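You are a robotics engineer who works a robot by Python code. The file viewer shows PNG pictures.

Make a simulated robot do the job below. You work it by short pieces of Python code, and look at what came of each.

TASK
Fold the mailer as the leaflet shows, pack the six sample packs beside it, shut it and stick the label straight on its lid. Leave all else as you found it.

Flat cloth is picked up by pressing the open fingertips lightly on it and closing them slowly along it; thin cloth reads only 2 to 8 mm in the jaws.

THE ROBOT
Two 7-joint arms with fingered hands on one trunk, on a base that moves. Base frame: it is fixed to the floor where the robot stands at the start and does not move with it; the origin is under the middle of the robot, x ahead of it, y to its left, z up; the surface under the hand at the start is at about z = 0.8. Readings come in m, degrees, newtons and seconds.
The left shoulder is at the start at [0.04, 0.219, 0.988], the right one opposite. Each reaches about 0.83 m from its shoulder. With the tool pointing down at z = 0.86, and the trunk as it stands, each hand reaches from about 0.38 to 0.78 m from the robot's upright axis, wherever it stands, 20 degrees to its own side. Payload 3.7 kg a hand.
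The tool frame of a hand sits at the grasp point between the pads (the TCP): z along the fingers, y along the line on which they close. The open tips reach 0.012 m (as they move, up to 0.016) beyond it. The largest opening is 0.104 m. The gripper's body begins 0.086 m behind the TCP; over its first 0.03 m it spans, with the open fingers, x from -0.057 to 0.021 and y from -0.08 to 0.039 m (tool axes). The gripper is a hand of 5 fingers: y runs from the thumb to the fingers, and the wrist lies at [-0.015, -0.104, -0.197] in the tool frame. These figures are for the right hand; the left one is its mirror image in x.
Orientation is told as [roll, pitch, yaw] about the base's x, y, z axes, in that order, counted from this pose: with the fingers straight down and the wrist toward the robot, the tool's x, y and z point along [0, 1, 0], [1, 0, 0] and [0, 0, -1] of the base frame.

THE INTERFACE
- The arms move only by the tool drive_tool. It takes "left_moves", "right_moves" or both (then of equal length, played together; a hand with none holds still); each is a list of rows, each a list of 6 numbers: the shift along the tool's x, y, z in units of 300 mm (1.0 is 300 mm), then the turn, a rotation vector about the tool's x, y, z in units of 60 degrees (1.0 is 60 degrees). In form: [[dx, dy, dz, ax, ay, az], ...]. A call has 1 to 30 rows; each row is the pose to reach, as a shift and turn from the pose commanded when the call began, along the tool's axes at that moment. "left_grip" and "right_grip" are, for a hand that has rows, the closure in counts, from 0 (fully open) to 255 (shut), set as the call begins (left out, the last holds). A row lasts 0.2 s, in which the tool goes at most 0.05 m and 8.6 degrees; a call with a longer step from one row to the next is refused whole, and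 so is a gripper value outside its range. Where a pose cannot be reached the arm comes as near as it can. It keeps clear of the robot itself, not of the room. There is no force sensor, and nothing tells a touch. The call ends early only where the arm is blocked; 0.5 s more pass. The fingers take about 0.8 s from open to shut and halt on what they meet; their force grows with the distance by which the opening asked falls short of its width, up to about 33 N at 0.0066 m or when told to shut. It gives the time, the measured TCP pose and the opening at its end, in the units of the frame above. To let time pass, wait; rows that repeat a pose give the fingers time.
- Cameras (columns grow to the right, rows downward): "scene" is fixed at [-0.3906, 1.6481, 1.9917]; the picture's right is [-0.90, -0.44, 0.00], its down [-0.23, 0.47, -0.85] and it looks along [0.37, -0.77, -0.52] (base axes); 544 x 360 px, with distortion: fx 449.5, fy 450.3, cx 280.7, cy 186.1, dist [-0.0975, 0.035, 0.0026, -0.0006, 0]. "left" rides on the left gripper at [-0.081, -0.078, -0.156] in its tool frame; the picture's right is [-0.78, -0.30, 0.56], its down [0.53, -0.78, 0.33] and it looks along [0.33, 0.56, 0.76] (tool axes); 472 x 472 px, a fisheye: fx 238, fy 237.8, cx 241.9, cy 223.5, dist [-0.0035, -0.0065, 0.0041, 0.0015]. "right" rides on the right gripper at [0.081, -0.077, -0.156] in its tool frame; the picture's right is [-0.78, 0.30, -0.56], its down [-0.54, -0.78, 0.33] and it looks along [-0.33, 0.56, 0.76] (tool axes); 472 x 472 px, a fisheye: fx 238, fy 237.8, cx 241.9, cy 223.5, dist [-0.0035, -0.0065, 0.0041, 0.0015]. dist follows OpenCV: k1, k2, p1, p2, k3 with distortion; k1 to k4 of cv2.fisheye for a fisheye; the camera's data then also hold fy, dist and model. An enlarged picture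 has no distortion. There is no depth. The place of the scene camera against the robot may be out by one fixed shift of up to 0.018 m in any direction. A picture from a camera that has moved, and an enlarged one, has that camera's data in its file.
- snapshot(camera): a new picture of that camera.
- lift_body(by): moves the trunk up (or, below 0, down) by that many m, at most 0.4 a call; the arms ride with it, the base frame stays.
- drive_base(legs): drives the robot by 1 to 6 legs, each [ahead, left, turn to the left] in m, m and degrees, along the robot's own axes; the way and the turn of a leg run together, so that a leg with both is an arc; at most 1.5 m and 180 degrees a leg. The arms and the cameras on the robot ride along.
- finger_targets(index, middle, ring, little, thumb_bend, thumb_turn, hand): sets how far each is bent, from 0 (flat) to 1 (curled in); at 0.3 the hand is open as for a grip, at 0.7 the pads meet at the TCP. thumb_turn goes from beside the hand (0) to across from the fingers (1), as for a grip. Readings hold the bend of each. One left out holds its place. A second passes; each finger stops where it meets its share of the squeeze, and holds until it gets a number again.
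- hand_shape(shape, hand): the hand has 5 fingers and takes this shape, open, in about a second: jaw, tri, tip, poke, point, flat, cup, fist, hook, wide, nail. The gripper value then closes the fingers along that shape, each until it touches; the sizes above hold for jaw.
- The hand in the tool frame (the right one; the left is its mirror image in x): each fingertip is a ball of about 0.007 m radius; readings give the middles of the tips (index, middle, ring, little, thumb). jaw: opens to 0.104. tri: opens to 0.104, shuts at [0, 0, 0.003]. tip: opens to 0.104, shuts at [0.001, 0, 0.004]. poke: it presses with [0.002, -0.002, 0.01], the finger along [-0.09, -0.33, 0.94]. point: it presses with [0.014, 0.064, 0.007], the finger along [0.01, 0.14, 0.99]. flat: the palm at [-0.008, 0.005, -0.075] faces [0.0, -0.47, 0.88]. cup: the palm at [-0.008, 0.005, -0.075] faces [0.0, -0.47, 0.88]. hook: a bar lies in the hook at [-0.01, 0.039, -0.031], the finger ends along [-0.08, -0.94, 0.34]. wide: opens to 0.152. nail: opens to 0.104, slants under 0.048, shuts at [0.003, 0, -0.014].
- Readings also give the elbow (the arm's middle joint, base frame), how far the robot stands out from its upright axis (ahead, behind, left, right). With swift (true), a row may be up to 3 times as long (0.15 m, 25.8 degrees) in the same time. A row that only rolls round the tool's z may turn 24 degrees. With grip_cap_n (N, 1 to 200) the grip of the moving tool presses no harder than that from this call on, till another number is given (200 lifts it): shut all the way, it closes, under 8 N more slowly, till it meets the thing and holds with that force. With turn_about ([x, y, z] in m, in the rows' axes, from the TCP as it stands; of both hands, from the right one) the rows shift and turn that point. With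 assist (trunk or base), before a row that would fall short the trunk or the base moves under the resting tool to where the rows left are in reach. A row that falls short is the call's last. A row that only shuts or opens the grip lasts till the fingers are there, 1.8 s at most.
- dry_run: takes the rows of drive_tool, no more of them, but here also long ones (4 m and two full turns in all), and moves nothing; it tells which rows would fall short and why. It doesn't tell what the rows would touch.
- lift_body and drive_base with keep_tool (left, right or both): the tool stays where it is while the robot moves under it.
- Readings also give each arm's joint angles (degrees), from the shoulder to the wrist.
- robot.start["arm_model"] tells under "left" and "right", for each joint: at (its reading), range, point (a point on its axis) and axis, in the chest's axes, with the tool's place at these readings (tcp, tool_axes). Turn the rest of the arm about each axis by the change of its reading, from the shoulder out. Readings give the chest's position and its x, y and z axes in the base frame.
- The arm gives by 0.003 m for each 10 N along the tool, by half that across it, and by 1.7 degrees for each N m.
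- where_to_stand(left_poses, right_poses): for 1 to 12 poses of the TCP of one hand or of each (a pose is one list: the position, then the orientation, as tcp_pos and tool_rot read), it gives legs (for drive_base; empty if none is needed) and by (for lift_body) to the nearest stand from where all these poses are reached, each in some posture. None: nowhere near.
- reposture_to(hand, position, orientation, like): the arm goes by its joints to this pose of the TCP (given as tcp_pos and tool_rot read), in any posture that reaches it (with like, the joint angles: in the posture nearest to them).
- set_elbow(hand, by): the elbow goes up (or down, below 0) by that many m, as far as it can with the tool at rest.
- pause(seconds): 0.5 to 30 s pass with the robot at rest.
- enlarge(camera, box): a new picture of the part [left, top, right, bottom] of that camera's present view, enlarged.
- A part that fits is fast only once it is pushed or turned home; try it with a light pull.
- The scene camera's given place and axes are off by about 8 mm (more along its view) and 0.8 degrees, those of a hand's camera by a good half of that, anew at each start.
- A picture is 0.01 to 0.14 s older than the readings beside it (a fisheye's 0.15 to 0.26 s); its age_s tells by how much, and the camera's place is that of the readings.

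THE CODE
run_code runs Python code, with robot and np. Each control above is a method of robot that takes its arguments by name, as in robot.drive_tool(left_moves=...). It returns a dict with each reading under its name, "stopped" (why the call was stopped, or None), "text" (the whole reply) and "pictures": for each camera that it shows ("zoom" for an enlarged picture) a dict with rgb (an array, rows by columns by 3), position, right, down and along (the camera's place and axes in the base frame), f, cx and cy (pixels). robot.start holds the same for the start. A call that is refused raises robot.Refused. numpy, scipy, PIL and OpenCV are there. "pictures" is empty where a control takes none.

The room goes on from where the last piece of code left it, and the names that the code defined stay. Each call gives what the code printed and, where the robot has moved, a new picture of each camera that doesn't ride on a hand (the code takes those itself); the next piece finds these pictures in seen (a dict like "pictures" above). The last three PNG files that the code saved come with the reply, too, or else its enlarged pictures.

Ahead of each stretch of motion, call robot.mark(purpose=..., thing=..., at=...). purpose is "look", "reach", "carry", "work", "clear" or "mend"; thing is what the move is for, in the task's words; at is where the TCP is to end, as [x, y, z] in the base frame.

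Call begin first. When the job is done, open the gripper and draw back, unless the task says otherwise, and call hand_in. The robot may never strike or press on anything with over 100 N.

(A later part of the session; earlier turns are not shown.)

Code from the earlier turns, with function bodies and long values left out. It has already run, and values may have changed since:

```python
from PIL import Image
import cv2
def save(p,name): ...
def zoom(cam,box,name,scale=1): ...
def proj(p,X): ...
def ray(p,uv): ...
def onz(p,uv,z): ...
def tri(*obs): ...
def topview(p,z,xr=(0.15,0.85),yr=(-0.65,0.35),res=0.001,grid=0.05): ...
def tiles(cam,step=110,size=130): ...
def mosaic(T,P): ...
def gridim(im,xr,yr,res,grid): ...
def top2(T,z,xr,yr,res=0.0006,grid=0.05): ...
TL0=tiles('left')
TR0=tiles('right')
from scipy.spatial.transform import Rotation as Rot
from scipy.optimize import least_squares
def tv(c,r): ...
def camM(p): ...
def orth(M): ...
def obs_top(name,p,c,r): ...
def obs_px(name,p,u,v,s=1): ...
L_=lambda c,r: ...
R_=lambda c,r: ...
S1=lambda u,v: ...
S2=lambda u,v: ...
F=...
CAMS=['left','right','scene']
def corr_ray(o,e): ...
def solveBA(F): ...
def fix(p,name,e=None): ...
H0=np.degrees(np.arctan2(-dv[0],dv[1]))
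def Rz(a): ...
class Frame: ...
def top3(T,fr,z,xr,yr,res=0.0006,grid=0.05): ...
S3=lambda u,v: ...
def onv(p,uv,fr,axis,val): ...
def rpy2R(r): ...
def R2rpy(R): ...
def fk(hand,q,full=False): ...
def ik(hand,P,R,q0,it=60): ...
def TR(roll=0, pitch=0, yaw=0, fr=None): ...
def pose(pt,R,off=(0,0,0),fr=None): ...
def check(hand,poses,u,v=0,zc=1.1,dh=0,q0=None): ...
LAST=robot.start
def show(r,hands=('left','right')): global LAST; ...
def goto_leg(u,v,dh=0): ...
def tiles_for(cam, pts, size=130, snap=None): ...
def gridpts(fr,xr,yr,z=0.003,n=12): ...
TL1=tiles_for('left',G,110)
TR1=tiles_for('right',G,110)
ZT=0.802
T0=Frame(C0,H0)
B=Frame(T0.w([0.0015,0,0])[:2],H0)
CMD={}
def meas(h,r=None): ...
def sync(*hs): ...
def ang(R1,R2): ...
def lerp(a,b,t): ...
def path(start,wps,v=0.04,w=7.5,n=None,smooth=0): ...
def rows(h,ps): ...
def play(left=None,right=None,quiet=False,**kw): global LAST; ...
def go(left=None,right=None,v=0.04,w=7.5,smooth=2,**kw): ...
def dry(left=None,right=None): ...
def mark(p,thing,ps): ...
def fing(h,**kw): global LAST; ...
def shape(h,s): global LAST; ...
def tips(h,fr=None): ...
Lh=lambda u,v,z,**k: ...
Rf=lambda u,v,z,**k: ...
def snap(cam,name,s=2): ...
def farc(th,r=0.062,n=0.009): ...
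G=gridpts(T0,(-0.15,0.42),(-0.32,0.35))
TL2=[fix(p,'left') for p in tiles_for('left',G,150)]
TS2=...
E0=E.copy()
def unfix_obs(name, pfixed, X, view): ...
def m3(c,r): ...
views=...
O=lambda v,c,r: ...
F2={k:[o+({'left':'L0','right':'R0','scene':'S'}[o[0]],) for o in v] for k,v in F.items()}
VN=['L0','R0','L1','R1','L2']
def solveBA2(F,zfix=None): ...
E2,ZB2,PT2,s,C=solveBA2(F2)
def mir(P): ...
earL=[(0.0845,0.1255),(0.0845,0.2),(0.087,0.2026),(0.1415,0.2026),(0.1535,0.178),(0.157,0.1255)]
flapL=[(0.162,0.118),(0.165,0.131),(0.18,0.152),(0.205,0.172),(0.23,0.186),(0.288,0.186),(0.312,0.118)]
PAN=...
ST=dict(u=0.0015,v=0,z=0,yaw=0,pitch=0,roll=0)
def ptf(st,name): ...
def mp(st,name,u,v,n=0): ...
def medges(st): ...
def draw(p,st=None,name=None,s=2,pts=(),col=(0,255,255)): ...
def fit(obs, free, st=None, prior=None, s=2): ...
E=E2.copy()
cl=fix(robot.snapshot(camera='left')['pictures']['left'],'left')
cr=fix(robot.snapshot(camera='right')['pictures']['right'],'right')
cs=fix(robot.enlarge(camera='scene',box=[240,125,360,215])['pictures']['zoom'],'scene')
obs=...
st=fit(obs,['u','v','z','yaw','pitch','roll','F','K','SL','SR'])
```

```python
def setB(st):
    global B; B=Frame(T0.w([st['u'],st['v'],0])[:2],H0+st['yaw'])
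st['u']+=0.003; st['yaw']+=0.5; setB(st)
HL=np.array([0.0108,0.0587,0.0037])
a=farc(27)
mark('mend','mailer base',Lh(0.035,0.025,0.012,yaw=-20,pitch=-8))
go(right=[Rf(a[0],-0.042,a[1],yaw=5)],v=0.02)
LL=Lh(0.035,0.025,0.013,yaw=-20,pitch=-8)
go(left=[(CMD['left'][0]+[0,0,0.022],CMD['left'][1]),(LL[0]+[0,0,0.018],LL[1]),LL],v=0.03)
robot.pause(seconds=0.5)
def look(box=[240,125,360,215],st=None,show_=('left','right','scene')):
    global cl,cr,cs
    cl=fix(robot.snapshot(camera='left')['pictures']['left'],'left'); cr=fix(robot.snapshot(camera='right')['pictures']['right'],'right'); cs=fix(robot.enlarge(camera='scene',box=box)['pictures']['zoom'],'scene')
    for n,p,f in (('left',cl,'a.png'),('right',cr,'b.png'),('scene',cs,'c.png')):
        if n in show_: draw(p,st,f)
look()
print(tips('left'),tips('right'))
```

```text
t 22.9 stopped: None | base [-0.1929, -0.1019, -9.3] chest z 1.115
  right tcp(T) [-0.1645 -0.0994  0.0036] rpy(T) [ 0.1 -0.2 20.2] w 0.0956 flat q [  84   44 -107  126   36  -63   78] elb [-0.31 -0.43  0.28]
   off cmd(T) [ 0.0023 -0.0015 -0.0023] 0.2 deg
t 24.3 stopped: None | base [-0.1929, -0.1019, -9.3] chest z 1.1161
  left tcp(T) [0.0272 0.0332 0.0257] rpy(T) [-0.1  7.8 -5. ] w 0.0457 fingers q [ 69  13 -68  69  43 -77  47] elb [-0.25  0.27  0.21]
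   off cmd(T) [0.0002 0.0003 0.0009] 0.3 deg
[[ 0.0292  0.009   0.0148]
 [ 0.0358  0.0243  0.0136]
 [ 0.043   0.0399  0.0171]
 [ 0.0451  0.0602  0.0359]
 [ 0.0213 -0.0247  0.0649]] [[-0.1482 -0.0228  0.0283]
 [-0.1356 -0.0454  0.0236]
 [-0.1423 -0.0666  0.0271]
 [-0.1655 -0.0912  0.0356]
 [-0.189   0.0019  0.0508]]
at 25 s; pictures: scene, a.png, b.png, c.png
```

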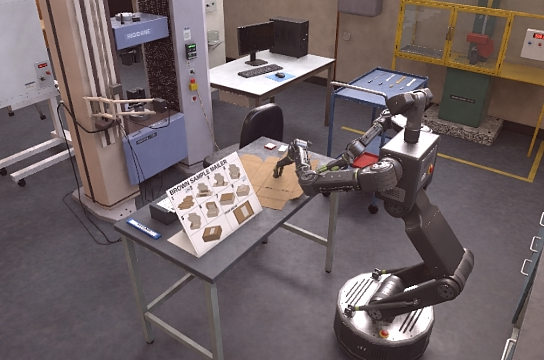

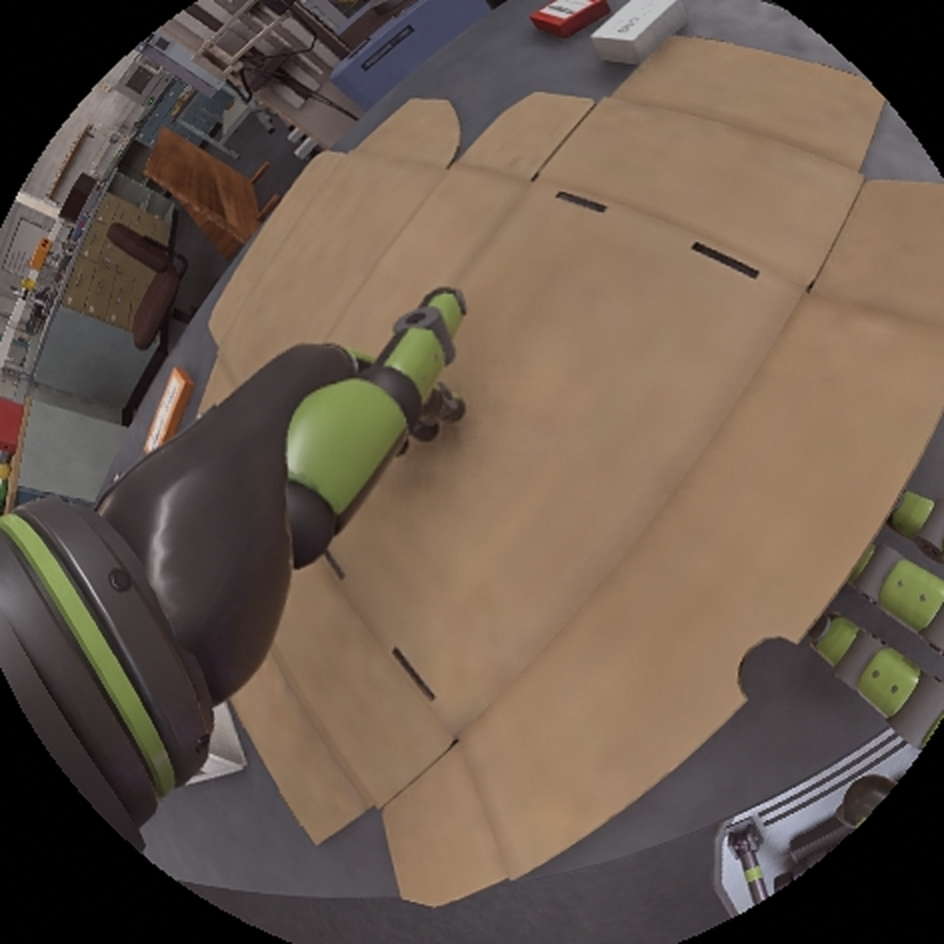

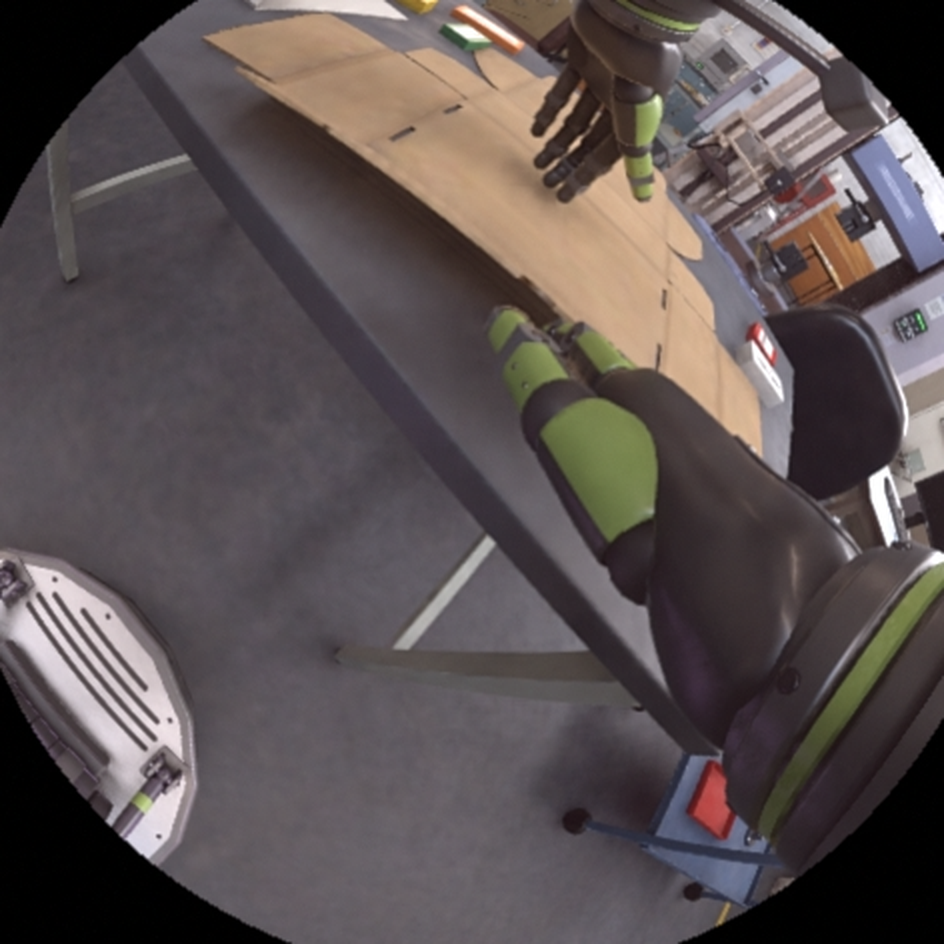

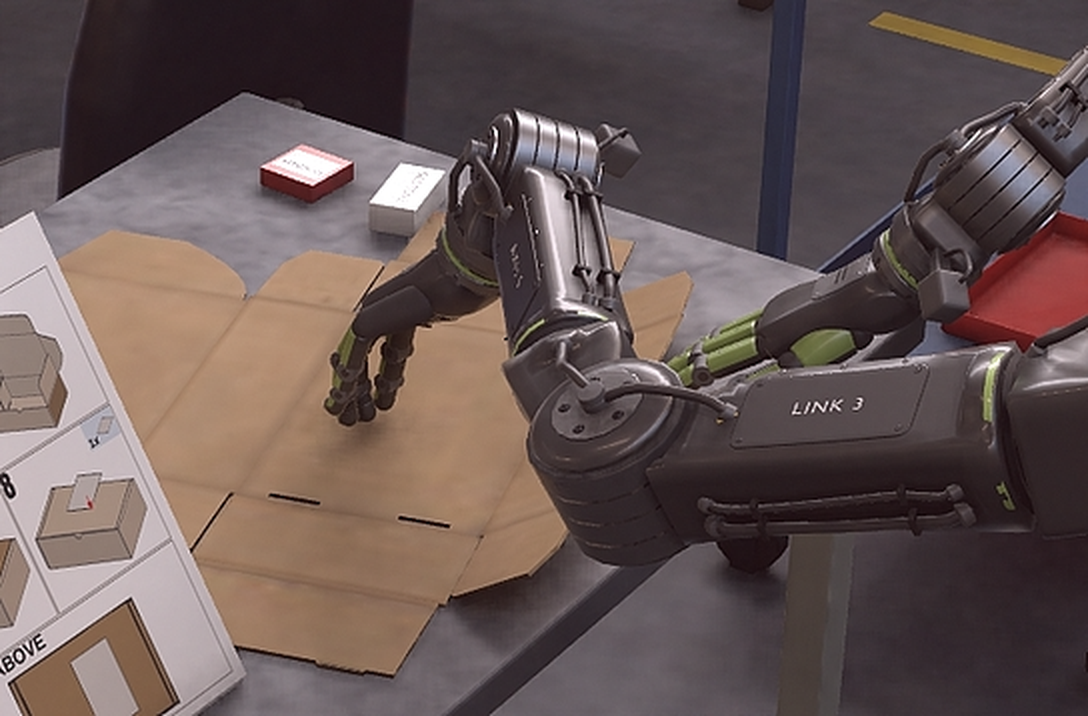

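```python
obs=[(cl,(557,194),'base',0.06,-0.122),(cl,(605,209),'base',0.0263,-0.122),(cl,(693,245),'base',-0.0263,-0.122),(cl,(758,274),'base',-0.06,-0.122),(cl,(395,650),'base',-0.0263,0.122),(cl,(433,698),'base',-0.06,0.122),
(cl,(317,844),'IL',-0.0755,0.289),(cl,(747,701),'F',-0.159,0.011),(cl,(799,644),'F',-0.159,-0.011),(cl,(511,879),'F',-0.159,0.1255),
(cs,(269,495),'base',0.06,0.122),(cs,(319,502),'base',0.0263,0.122),(cs,(399,518),'base',-0.0263,0.122),(cs,(450,525),'base',-0.06,0.122),(cs,(392,674),'IL',-0.0755,0.289),(cs,(633,242),'IR',-0.0755,-0.289),(cs,(686,271),'eFR',-0.1415,-0.2026),(cs,(529,574),'F',-0.159,0.1255),
(cs,(114,230),'flR',0.288,-0.186),(cr,(235,69),'eFL',-0.1415,0.2026),(cr,(204,38),'IL',-0.0755,0.289),(cr,(390,140),'base',-0.06,0.122),(cr,(414,128),'base',-0.0263,0.122)]
st=fit(obs,['u','v','z','yaw','pitch','roll','F'],st=dict(st,K=0,SL=0,SR=0))
draw(cl,st,'a.png');
```

```text
{'u': '0.0707+-0.0003', 'v': '0.0132+-0.0003', 'z': '0.0019+-0.0003', 'yaw': '16.2+-0.1', 'pitch': '0.2+-0.2', 'roll': '-0.9+-0.1', 'F': '20.4+-0.7'}
res mm [ 0.8  1.6  1.9  2.8  3.6  3.3  5.7  2.4  4.6  4.7  4.9  5.7  5.8  6.5  8.5  3.2  8.9 46.6  2.2  8.4  2.7  0.5  0.6]
at 25 s; pictures: a.png
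```

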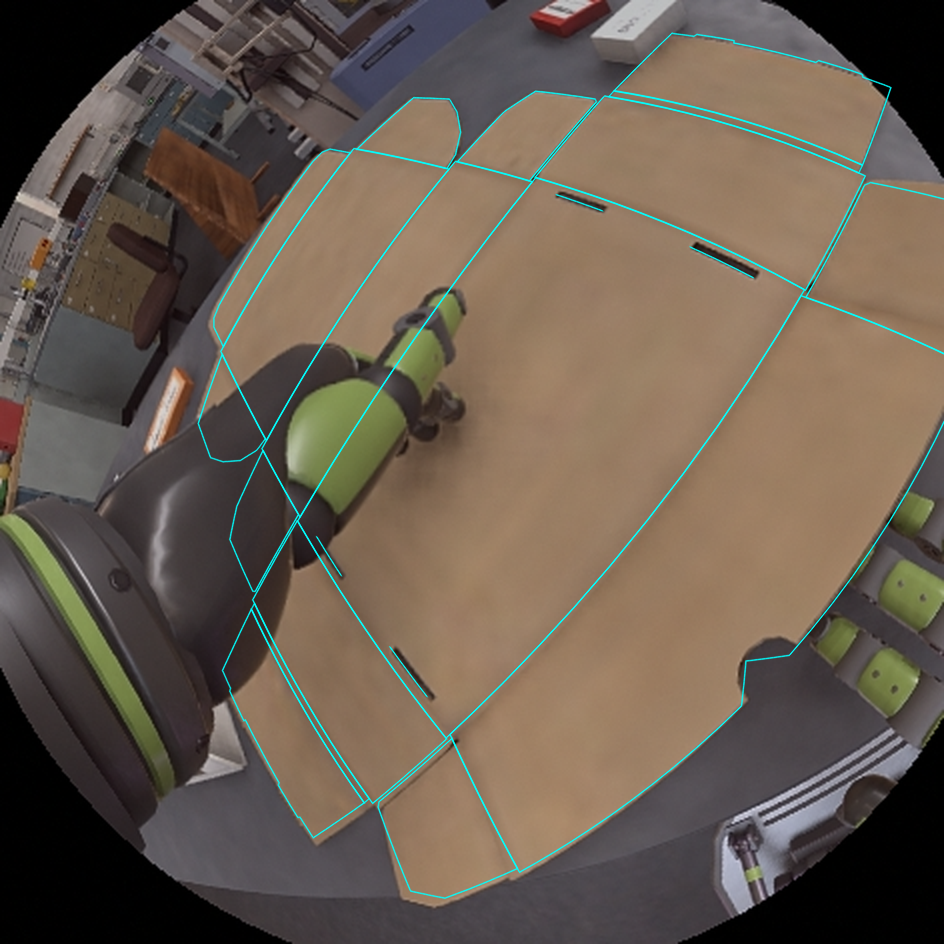

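```python
del obs[17]
st=fit(obs,['u','v','z','yaw','pitch','roll','F'],st=st); setB(st)
print(tips('left'),tips('right'))
mark('work','mailer base',Lh(0.03,0.02,0.0,yaw=-20,pitch=-8))
go(left=[Lh(0.03,0.02,0.012,yaw=-20,pitch=-8),Lh(0.03,0.02,0.0,yaw=-20,pitch=-8)],v=0.008,smooth=0)
print(tips('left'),LAST['left_bend'])
```

```text
{'u': '0.0692+-0.0003', 'v': '0.0103+-0.0003', 'z': '0.0025+-0.0003', 'yaw': '17.1+-0.1', 'pitch': '0.0+-0.2', 'roll': '-0.1+-0.1', 'F': '29.1+-0.7'}
res mm [0.8 0.5 0.5 0.3 1.  0.9 2.  0.6 0.7 0.9 0.1 1.2 0.4 1.2 0.9 1.2 1.2 1.9 0.4 0.2 1.4 1.2]
[[ 0.0175  0.0068  0.0148]
 [ 0.0245  0.0218  0.0136]
 [ 0.0322  0.0372  0.0171]
 [ 0.035   0.0574  0.0359]
 [ 0.0084 -0.0267  0.0649]] [[-0.1609 -0.0192  0.0283]
 [-0.1491 -0.0423  0.0236]
 [-0.1564 -0.0633  0.0271]
 [-0.1804 -0.087   0.0356]
 [-0.2008  0.0067  0.0508]]
t 25.9 stopped: None | base [-0.1929, -0.1019, -9.3] chest z 1.1161
  left tcp(T) [0.0366 0.03   0.0189] rpy(T) [-0.   6.7 -3.2] w 0.0457 fingers q [ 68  11 -68  66  41 -75  48] elb [-0.25  0.26  0.21]
   off cmd(T) [ 0.0027 -0.0004  0.0071] 1.3 deg
[[ 0.0266  0.0025  0.0091]
 [ 0.0318  0.0191  0.0074]
 [ 0.0403  0.0333  0.0115]
 [ 0.0422  0.0538  0.0302]
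 [ 0.0176 -0.031   0.0592]] [0.3, 0.31, 0.3, 0.33, 0.34, 0.19]
at 26 s; pictures: scene
```

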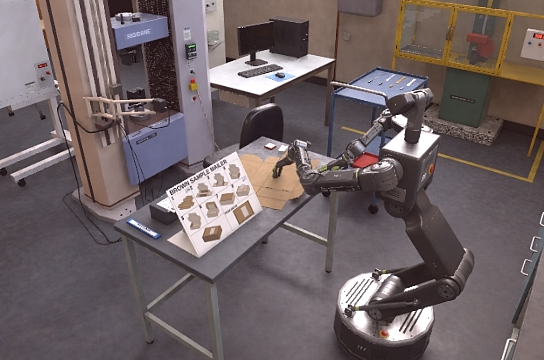

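```python
def rr(t): return 0.068-0.008*np.clip((t-75)/45,0,1)
wp=[Rf(farc(t,rr(t))[0],-0.042,farc(t,rr(t))[1],yaw=8) for t in list(range(34,123,8))]
back=[Rf(-0.085,-0.042,0.064,yaw=8),Rf(-0.115,-0.045,0.064,yaw=8)]
dry(right=wp+back,left=[Lh(0.03,0.02,-0.003,yaw=-20,pitch=-8)])
mark('work','mailer front wall',wp[-1])
P=path(CMD['right'],wp,v=0.012)
r=play(left=[Lh(0.03,0.02,-0.003,yaw=-20,pitch=-8)],right=[CMD['right']]+P+[P[-1]])
print(tips('left'),tips('right'))
c1=fix(robot.snapshot(camera='left')['pictures']['left'],'left')
mark('clear','mailer front wall',back[-1])
go(right=back,v=0.02)
look()
draw(c1,None,'b.png');
```

```text
every row is in reach
left fingertips at the last pose, as now bent (base frame): [[0.477, -0.19, 0.801], [0.48, -0.173, 0.8], [0.486, -0.157, 0.804], [0.486, -0.137, 0.821], [0.474, -0.225, 0.851]]
right fingertips at the last pose, as now bent (base frame): [[0.335, -0.24, 0.874], [0.35, -0.259, 0.869], [0.348, -0.281, 0.874], [0.331, -0.31, 0.883], [0.289, -0.223, 0.896]]
t 29.0 stopped: None | base [-0.1929, -0.1019, -9.3] chest z 1.1242
  left tcp(T) [0.0399 0.0292 0.0173] rpy(T) [-0.   5.7 -3.5] w 0.0455 fingers q [ 67  11 -69  66  40 -73  48] elb [-0.25  0.26  0.21]
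  right tcp(T) [-0.0721 -0.0843  0.0399] rpy(T) [-0.1  0.  25. ] w 0.0956 flat q [  88   37 -104  105   53  -52   58] elb [-0.28 -0.4   0.31]
   off cmd(T) [ 0.0059 -0.0012  0.0085] 2.4 deg
   off cmd(T) [-0.0014 -0.0033 -0.0016] 0.1 deg
[[ 0.0295  0.0006  0.009 ]
 [ 0.0443  0.0137  0.009 ]
 [ 0.0434  0.0312  0.0109]
 [ 0.0481  0.0508  0.0304]
 [ 0.0196 -0.0327  0.0586]] [[-0.0696 -0.0237  0.0644]
 [-0.0545 -0.0443  0.0624]
 [-0.0616 -0.0678  0.064 ]
 [-0.0822 -0.0932  0.0729]
 [-0.1116 -0.0013  0.0869]]
t 30.7 stopped: None | base [-0.1929, -0.1019, -9.3] chest z 1.1243
  right tcp(T) [-0.123  -0.1029  0.0472] rpy(T) [-0.1 -0.1 25. ] w 0.0956 flat q [  88   45 -103  119   48  -57   63] elb [-0.3  -0.43  0.31]
   off cmd(T) [ 0.0015 -0.0022 -0.0016] 0.1 deg
at 31 s; pictures: scene, a.png, c.png, b.png
```

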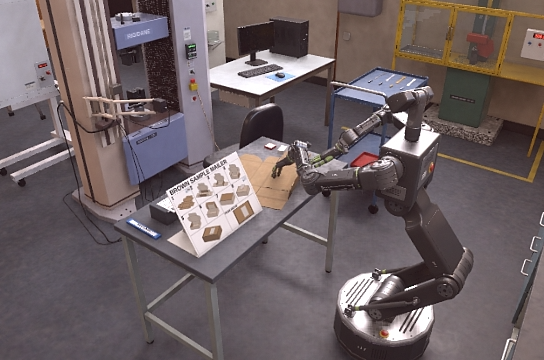

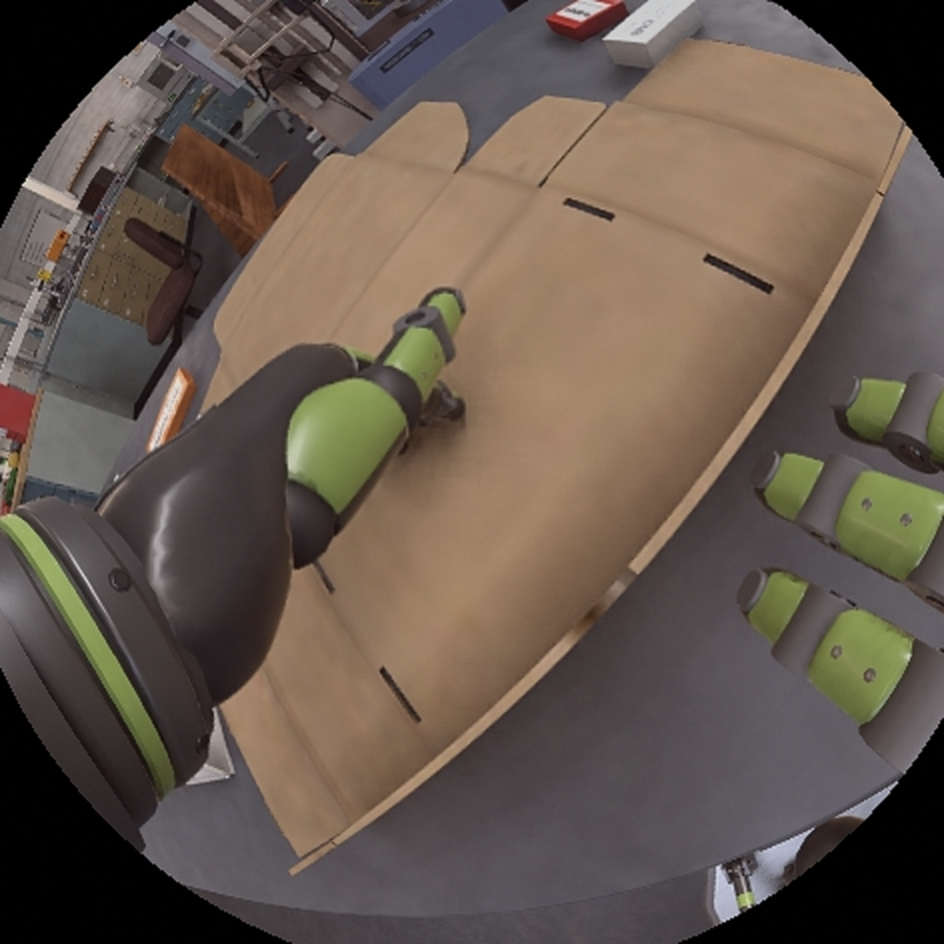

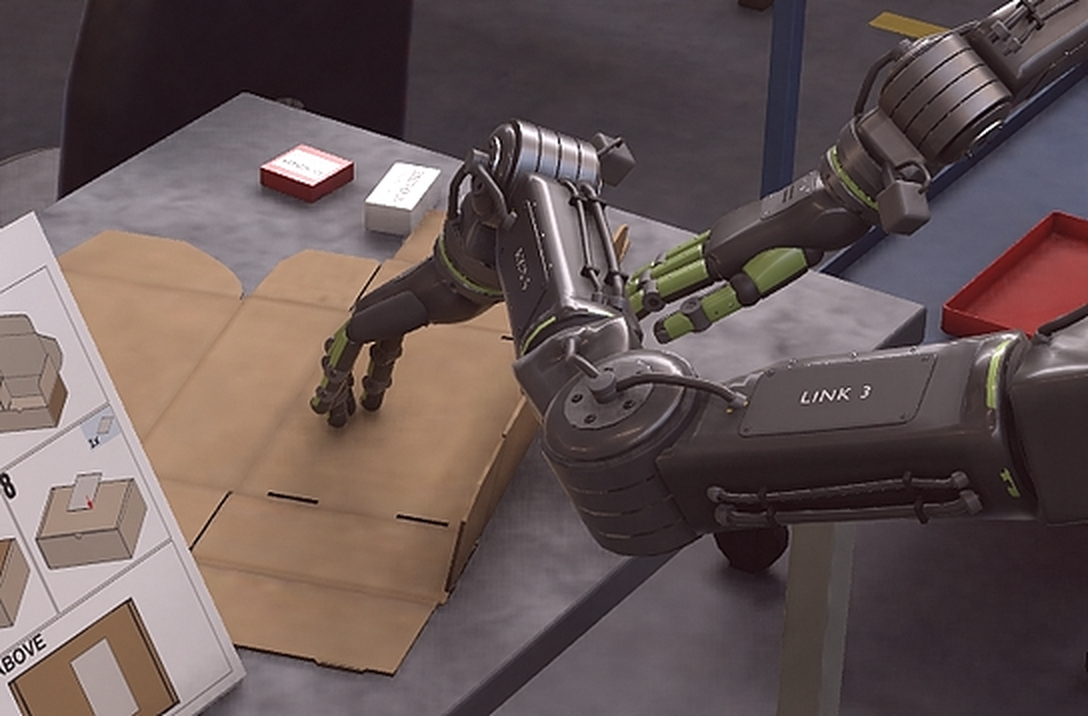

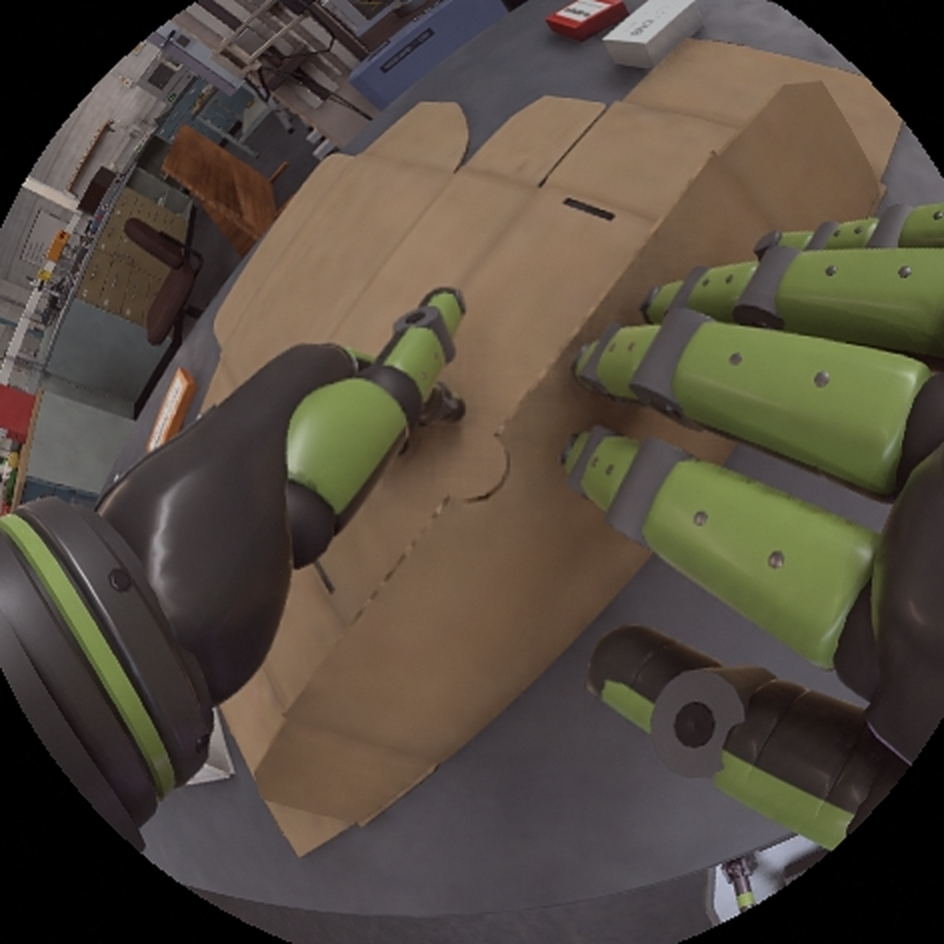

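```python
bs=[(cl,(565,201),'base',0.06,-0.122),(cl,(614,216),'base',0.0263,-0.122),(cl,(705,257),'base',-0.0263,-0.122),(cl,(772,290),'base',-0.06,-0.122),(cl,(381,668),'base',-0.0263,0.122),(cl,(418,720),'base',-0.06,0.122),
(cs,(268,494),'base',0.06,0.122),(cs,(318,501),'base',0.0263,0.122),(cs,(397,516),'base',-0.0263,0.122),(cs,(448,524),'base',-0.06,0.122),(cs,(391,672),'IL',-0.0755,0.289),(cs,(114,230),'flR',0.288,-0.186)]
stp=fit(bs+[(c1,(447,497),'F',-0.159,0.011),(c1,(499,433),'F',-0.159,-0.011),(c1,(712,151),'F',-0.159,-0.1255),(c1,(283,714),'F',-0.159,0.1255)],['u','v','z','yaw','F'],st=dict(st,pitch=0,roll=0,F=115))
st=fit(bs+[(cl,(571,632),'F',-0.159,0.011),(cl,(630,568),'F',-0.159,-0.011),(cl,(331,843),'F',-0.159,0.1255),(cl,(880,191),'F',-0.159,-0.1255)],['u','v','z','yaw','F'],st=dict(stp,F=85))
setB(st); draw(cs,st,'a.png'); draw(cr,st,'b.png');
```

```text
{'u': '0.0718+-0.0004', 'v': '0.0085+-0.0003', 'z': '0.0025+-0.0004', 'yaw': '17.1+-0.1', 'F': '122.3+-0.7'}
res mm [1.2 1.6 0.7 0.6 0.2 0.7 0.9 0.4 0.5 0.3 0.2 3.2 0.9 1.2 0.8 0.7]
{'u': '0.0719+-0.0004', 'v': '0.0082+-0.0003', 'z': '0.0022+-0.0004', 'yaw': '17.1+-0.1', 'F': '79.8+-0.4'}
res mm [1.4 1.6 0.8 0.6 0.5 0.5 0.9 0.4 0.4 0.2 0.3 3.2 2.2 0.5 0.9 0.1]
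at 31 s; pictures: a.png, b.png
```

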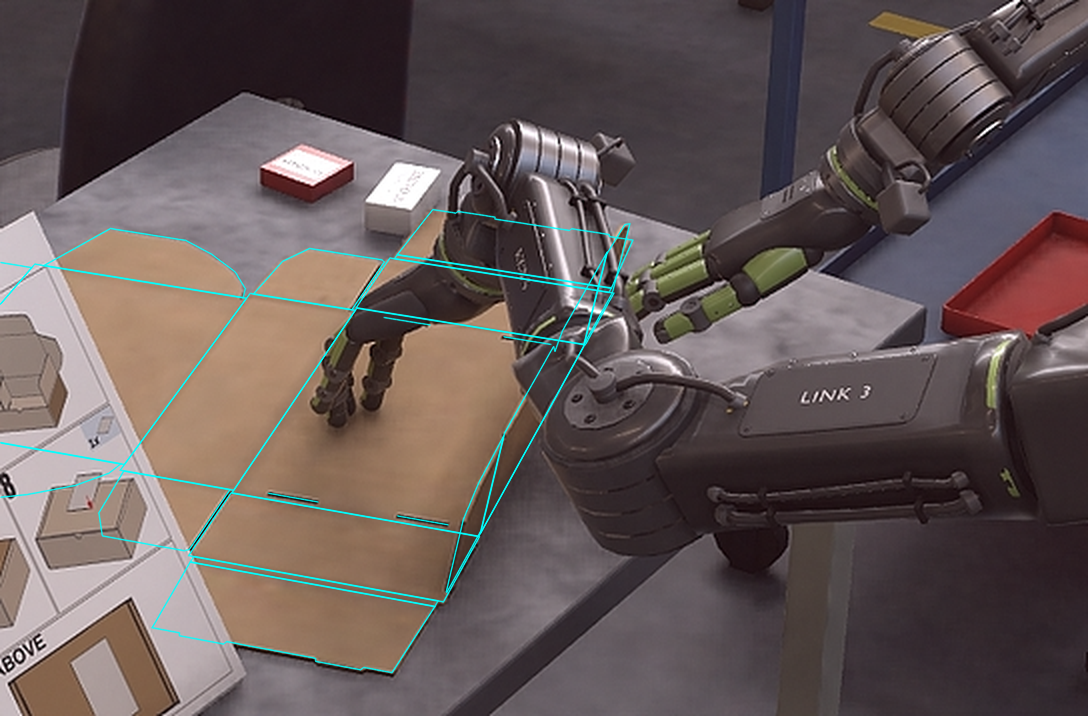

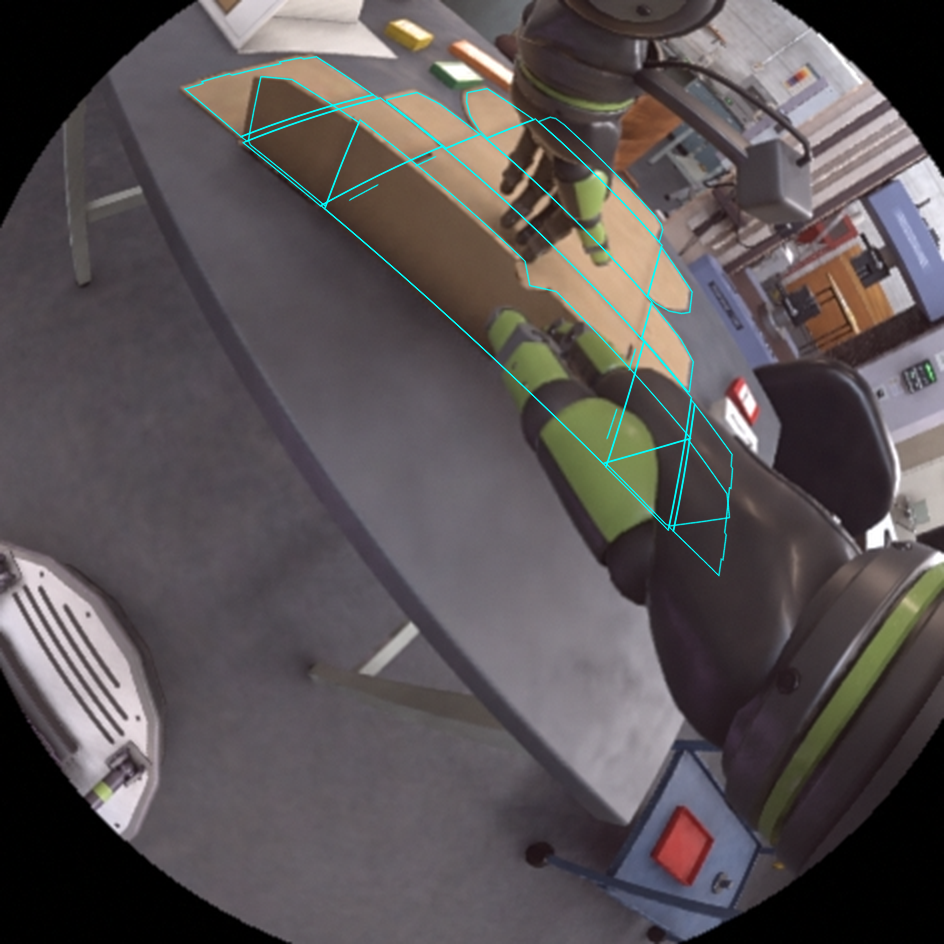

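```python
wp=[Rf(farc(t,0.061)[0],-0.042,farc(t,0.061)[1]+0.0015,yaw=8) for t in (90,105,118,127,135)]
mark('work','mailer front wall',wp[-1])
P=path(CMD['right'],wp,v=0.018)
r=play(right=P+[P[-1]])
c1=fix(robot.snapshot(camera='left')['pictures']['left'],'left')
back=[Rf(-0.085,-0.042,0.066,yaw=8),Rf(-0.12,-0.05,0.085,yaw=8),Rf(-0.06,-0.09,0.16,yaw=5)]
mark('clear','mailer front wall',back[-1])
go(right=back,v=0.035)
look()
draw(c1,dict(st,F=135),'b.png'); draw(cl,dict(st,F=90),'a.png');
```

```text
t 32.4 stopped: None | base [-0.1929, -0.1019, -9.3] chest z 1.1252
  right tcp(T) [-0.0521 -0.0809  0.0353] rpy(T) [-0.1 -0.4 25.1] w 0.0956 flat q [  88   35 -104  101   54  -50   56] elb [-0.28 -0.39  0.31]
   off cmd(T) [ 0.0037 -0.0013 -0.0015] 0.4 deg
t 33.9 stopped: None | base [-0.1929, -0.1019, -9.3] chest z 1.1276
  right tcp(T) [-0.056  -0.1266  0.1422] rpy(T) [-0.1 -0.1 21.9] w 0.0956 flat q [ 99  44 -99 106  69 -58  48] elb [-0.3  -0.43  0.36]
   off cmd(T) [ 0.0015 -0.002  -0.0026] 0.2 deg
at 34 s; pictures: scene, c.png, b.png, a.png
```

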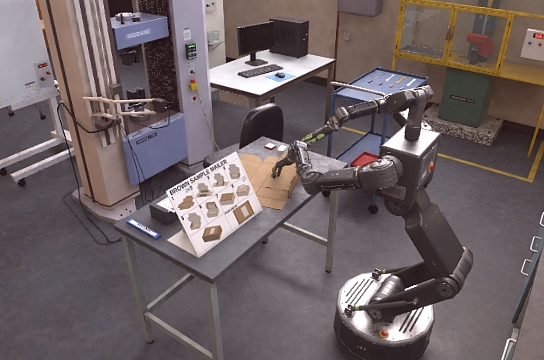

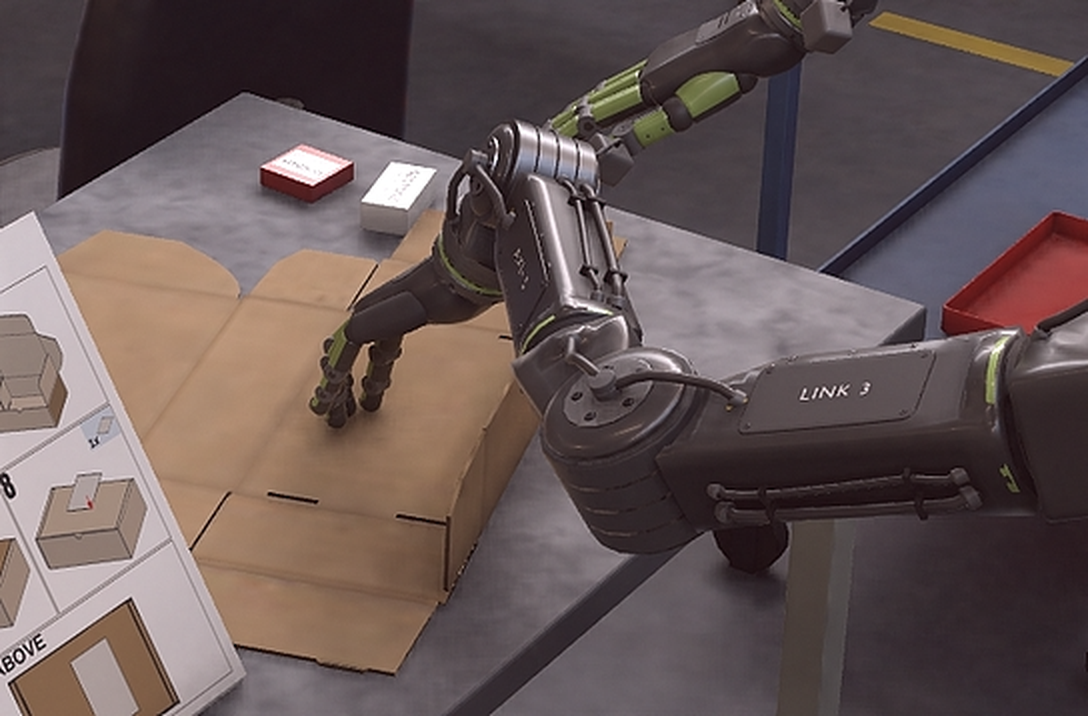

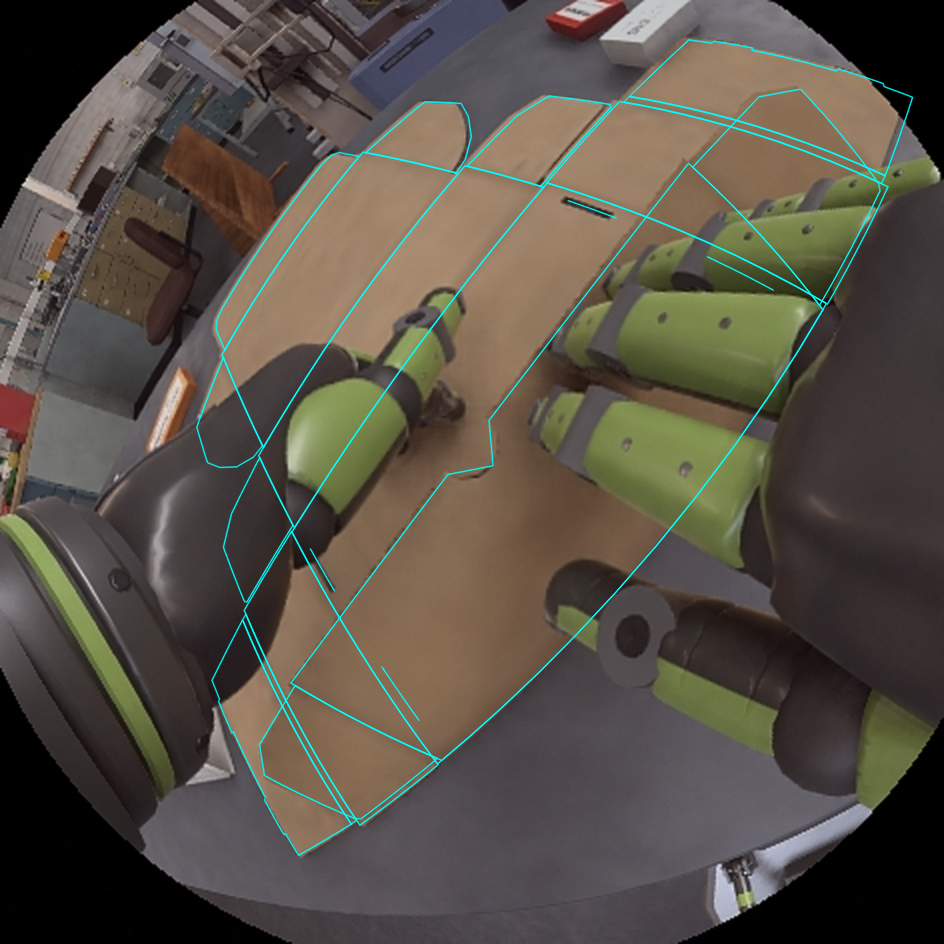

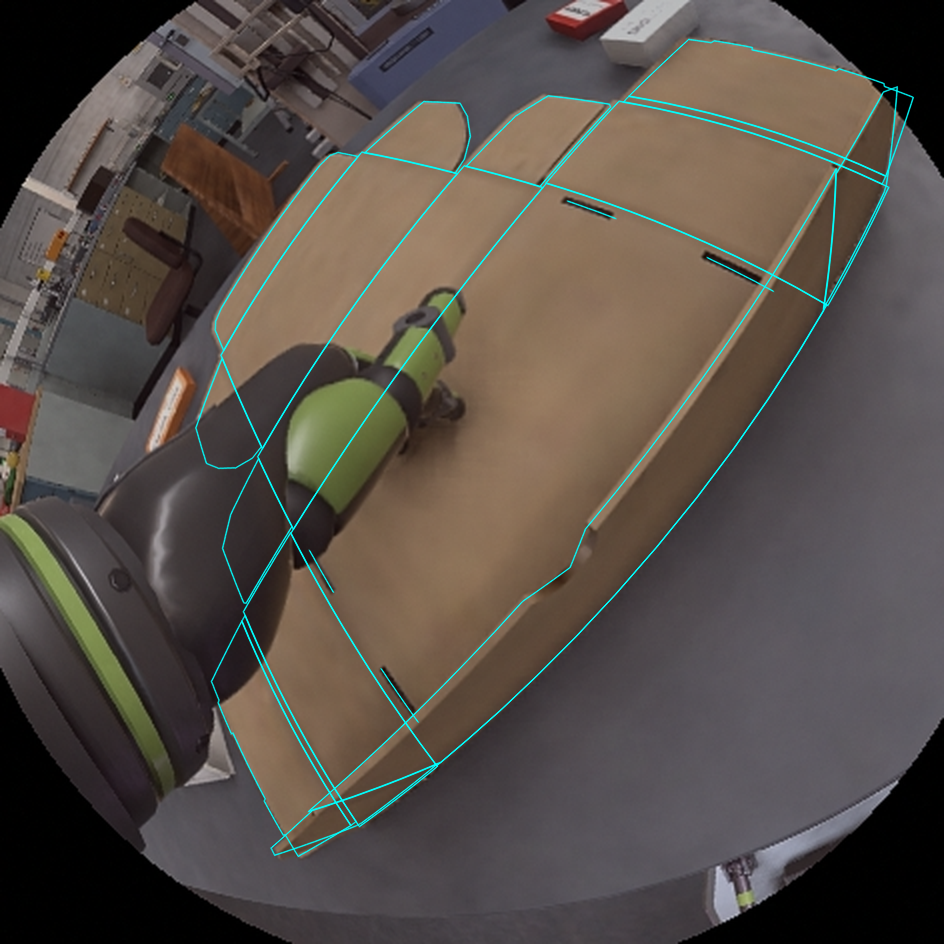

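```python
st['F']=90.; st['u']+=0.001
setB(st); sync('right')
shape('right','jaw')
def TP(u,v,z,off=(0,0,0),fr=None,**k):
    fr=fr or B; return pose([u,v,z],TR(fr=fr,**k),off,fr)
g=TP(-0.082,-0.06,0.052)
Lw=[Lh(0.03,0.03,0.03,yaw=-20,pitch=-8),Lh(0.03,0.08,0.13,yaw=-20,pitch=-5),TP(-0.09,0.21,0.14,HL,T0,yaw=-15)]
Rw=[TP(-0.10,-0.10,0.16),TP(-0.082,-0.06,0.12),g]
dry(left=Lw,right=Rw+[TP(-0.172,-0.08,0.052,fr=T0)])
mark('reach','mailer front wall',g)
pl_=path(CMD['left'],Lw,v=0.035,smooth=2); pr_=path(CMD['right'],Rw,v=0.025,smooth=2)
play(left=pl_,right=[CMD['right']]*3+pr_,right_grip=120)
look(st=st)
```

```text
right jaw bend [0.29, 0.29, 0.25, 0.26, 0.32, 0.92] 0.0992 
 [[ 0.0063  0.0601  0.002 ]
 [-0.0108  0.0599  0.0044]
 [-0.0276  0.0659 -0.0024]
 [-0.0439  0.0587 -0.0207]
 [ 0.0065 -0.0538  0.0044]] None
every row is in reach
left fingertips at the last pose, as now bent (base frame): [[0.322, 0.01, 0.943], [0.336, 0.023, 0.945], [0.337, 0.041, 0.946], [0.341, 0.06, 0.965], [0.305, -0.02, 0.993]]
right fingertips at the last pose, as now bent (base frame): [[0.261, -0.251, 0.853], [0.258, -0.267, 0.851], [0.261, -0.285, 0.857], [0.252, -0.3, 0.876], [0.148, -0.232, 0.852]]
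t 38.1 stopped: None | base [-0.1929, -0.1019, -9.3] chest z 1.1244
  left tcp(T) [-0.1487  0.2154  0.1432] rpy(T) [ -0.1  -0.1 -15.1] w 0.0452 fingers q [ 60  63 -51 129  61 -81  44] elb [-0.4   0.49  0.25]
  right tcp(T) [ 0.0136 -0.072   0.0515] rpy(T) [-0.1  0.1 17.3] w 0.0549 jaw q [  89   27 -103   85   61  -51   54] elb [-0.25 -0.35  0.32]
   off cmd(T) [ 0.0008  0.0007 -0.0005] 0.2 deg
   off cmd(T) [ 0.0014  0.0012 -0.0005] 0.3 deg
at 38 s; pictures: scene, a.png, b.png, c.png
```

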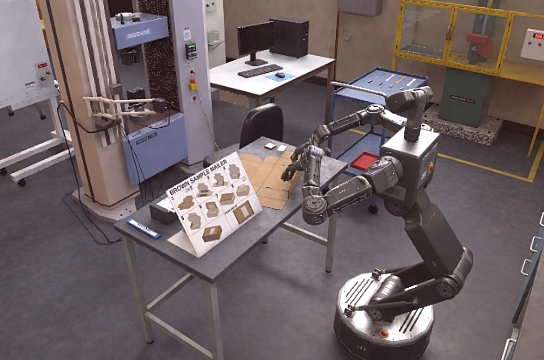

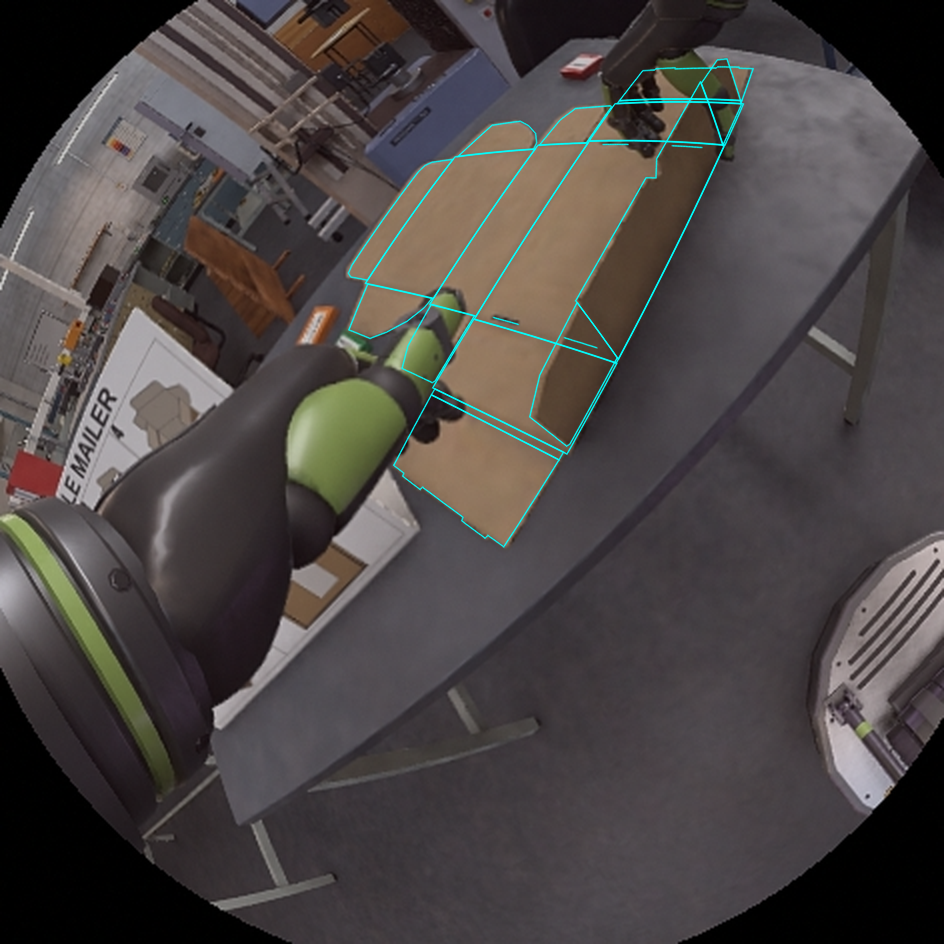

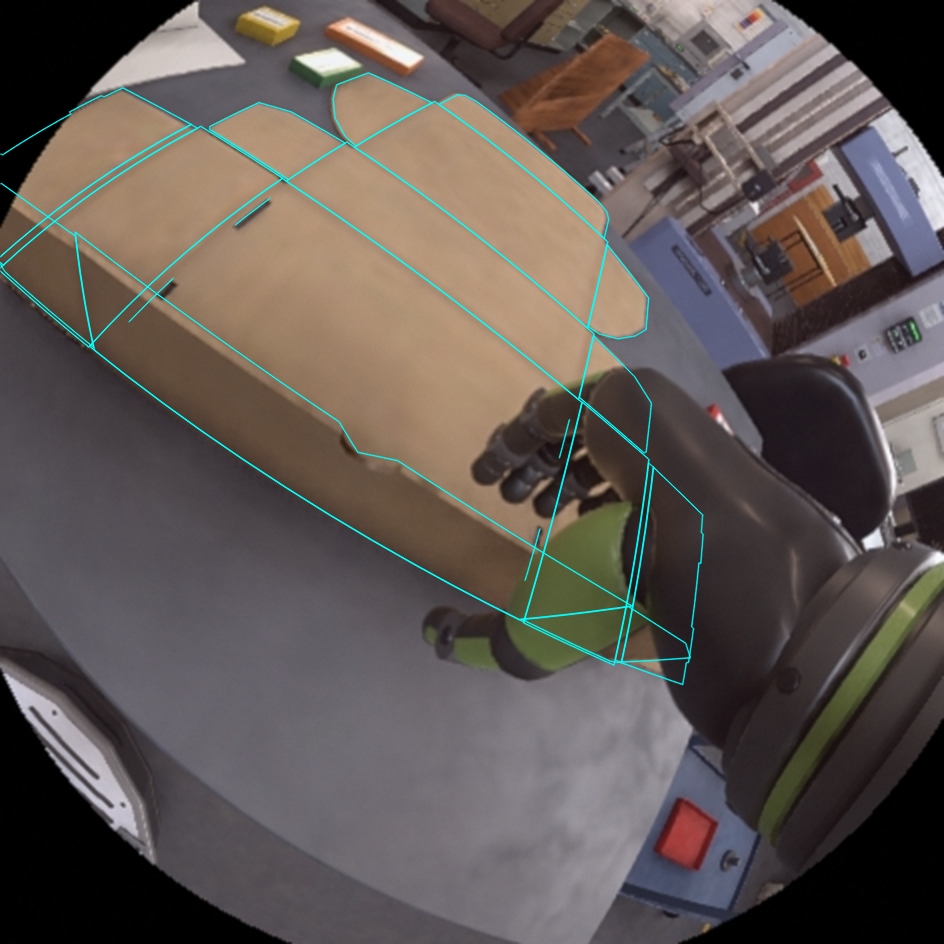

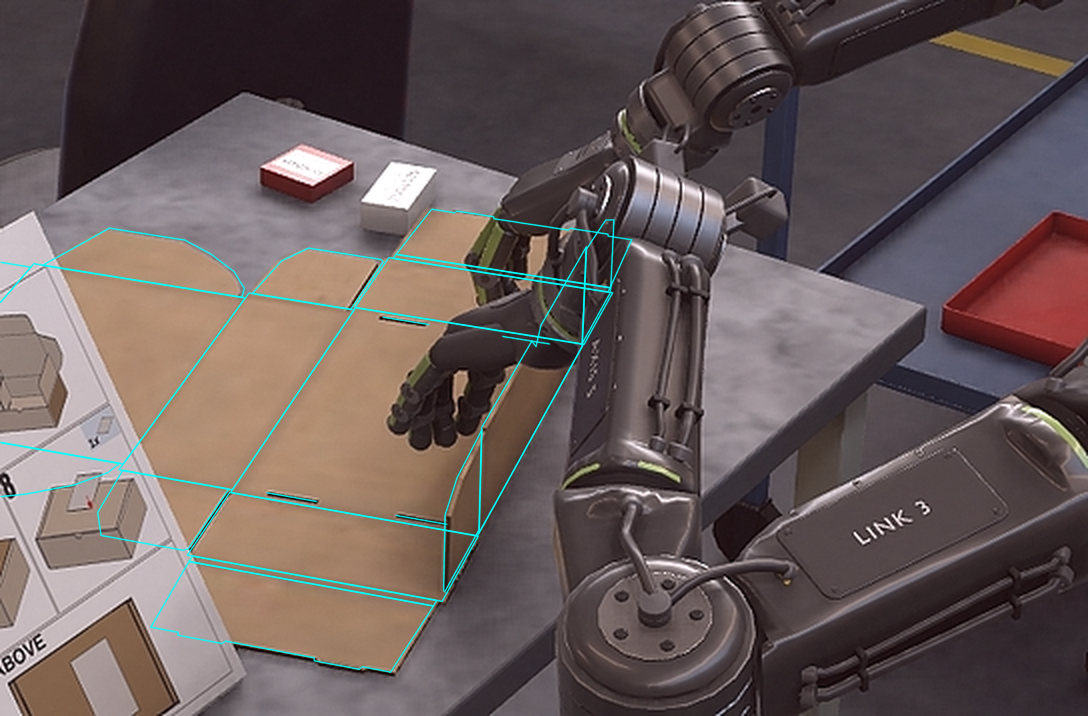

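```python
def sp(p,u,v,z,s=2): return T0.l(onz(p,((u+.5)/s-.5,(v+.5)/s-.5),ZT+z))
for uv in [(361,229),(405,237),(435,196)]: print(sp(cs,*uv,0))
for s_ in np.linspace(0,1,9):
    q=dict(st,u=st['u']+(-0.092-st['u'])*min(1,s_*1.25),v=st['v']+(-0.008-st['v'])*min(1,s_*2),yaw=17*(1-s_**1.5))
    print(round(s_,2),T0.l(mp(q,'flR',0.288,-0.186))[:2],T0.l(mp(q,'flR',0.23,-0.186))[:2],T0.l(mp(q,'IL',0.0755,0.292))[:2],T0.l(mp(q,'IL',-0.0755,0.292))[:2])
```

```text
[ 0.2569 -0.1947  0.    ]
[ 0.2239 -0.203   0.    ]
[ 0.2427 -0.2697  0.    ]
0.0 [ 0.4027 -0.0854] [ 0.3473 -0.1024] [0.0598 0.3095] [-0.0846  0.2654]
0.12 [ 0.3757 -0.0938] [ 0.32 -0.11] [0.038  0.3056] [-0.107   0.2634]
0.25 [ 0.3475 -0.1057] [ 0.2914 -0.1206] [0.0194 0.3017] [-0.1265  0.2629]
0.38 [ 0.3183 -0.1198] [ 0.2618 -0.133 ] [0.003  0.2976] [-0.1441  0.2634]
0.5 [ 0.288  -0.1357] [ 0.2311 -0.1467] [-0.0117  0.293 ] [-0.1599  0.2643]
0.62 [ 0.2567 -0.1488] [ 0.1993 -0.1575] [-0.0249  0.292 ] [-0.1742  0.2694]
0.75 [ 0.2241 -0.1631] [ 0.1664 -0.1691] [-0.0369  0.2903] [-0.1871  0.2746]
0.88 [ 0.2056 -0.1782] [ 0.1477 -0.1813] [-0.0323  0.2876] [-0.1831  0.2795]
1.0 [ 0.196 -0.194] [ 0.138 -0.194] [-0.0165  0.284 ] [-0.1675  0.284 ]
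at 38 s; pictures: none, as the robot has not moved
```

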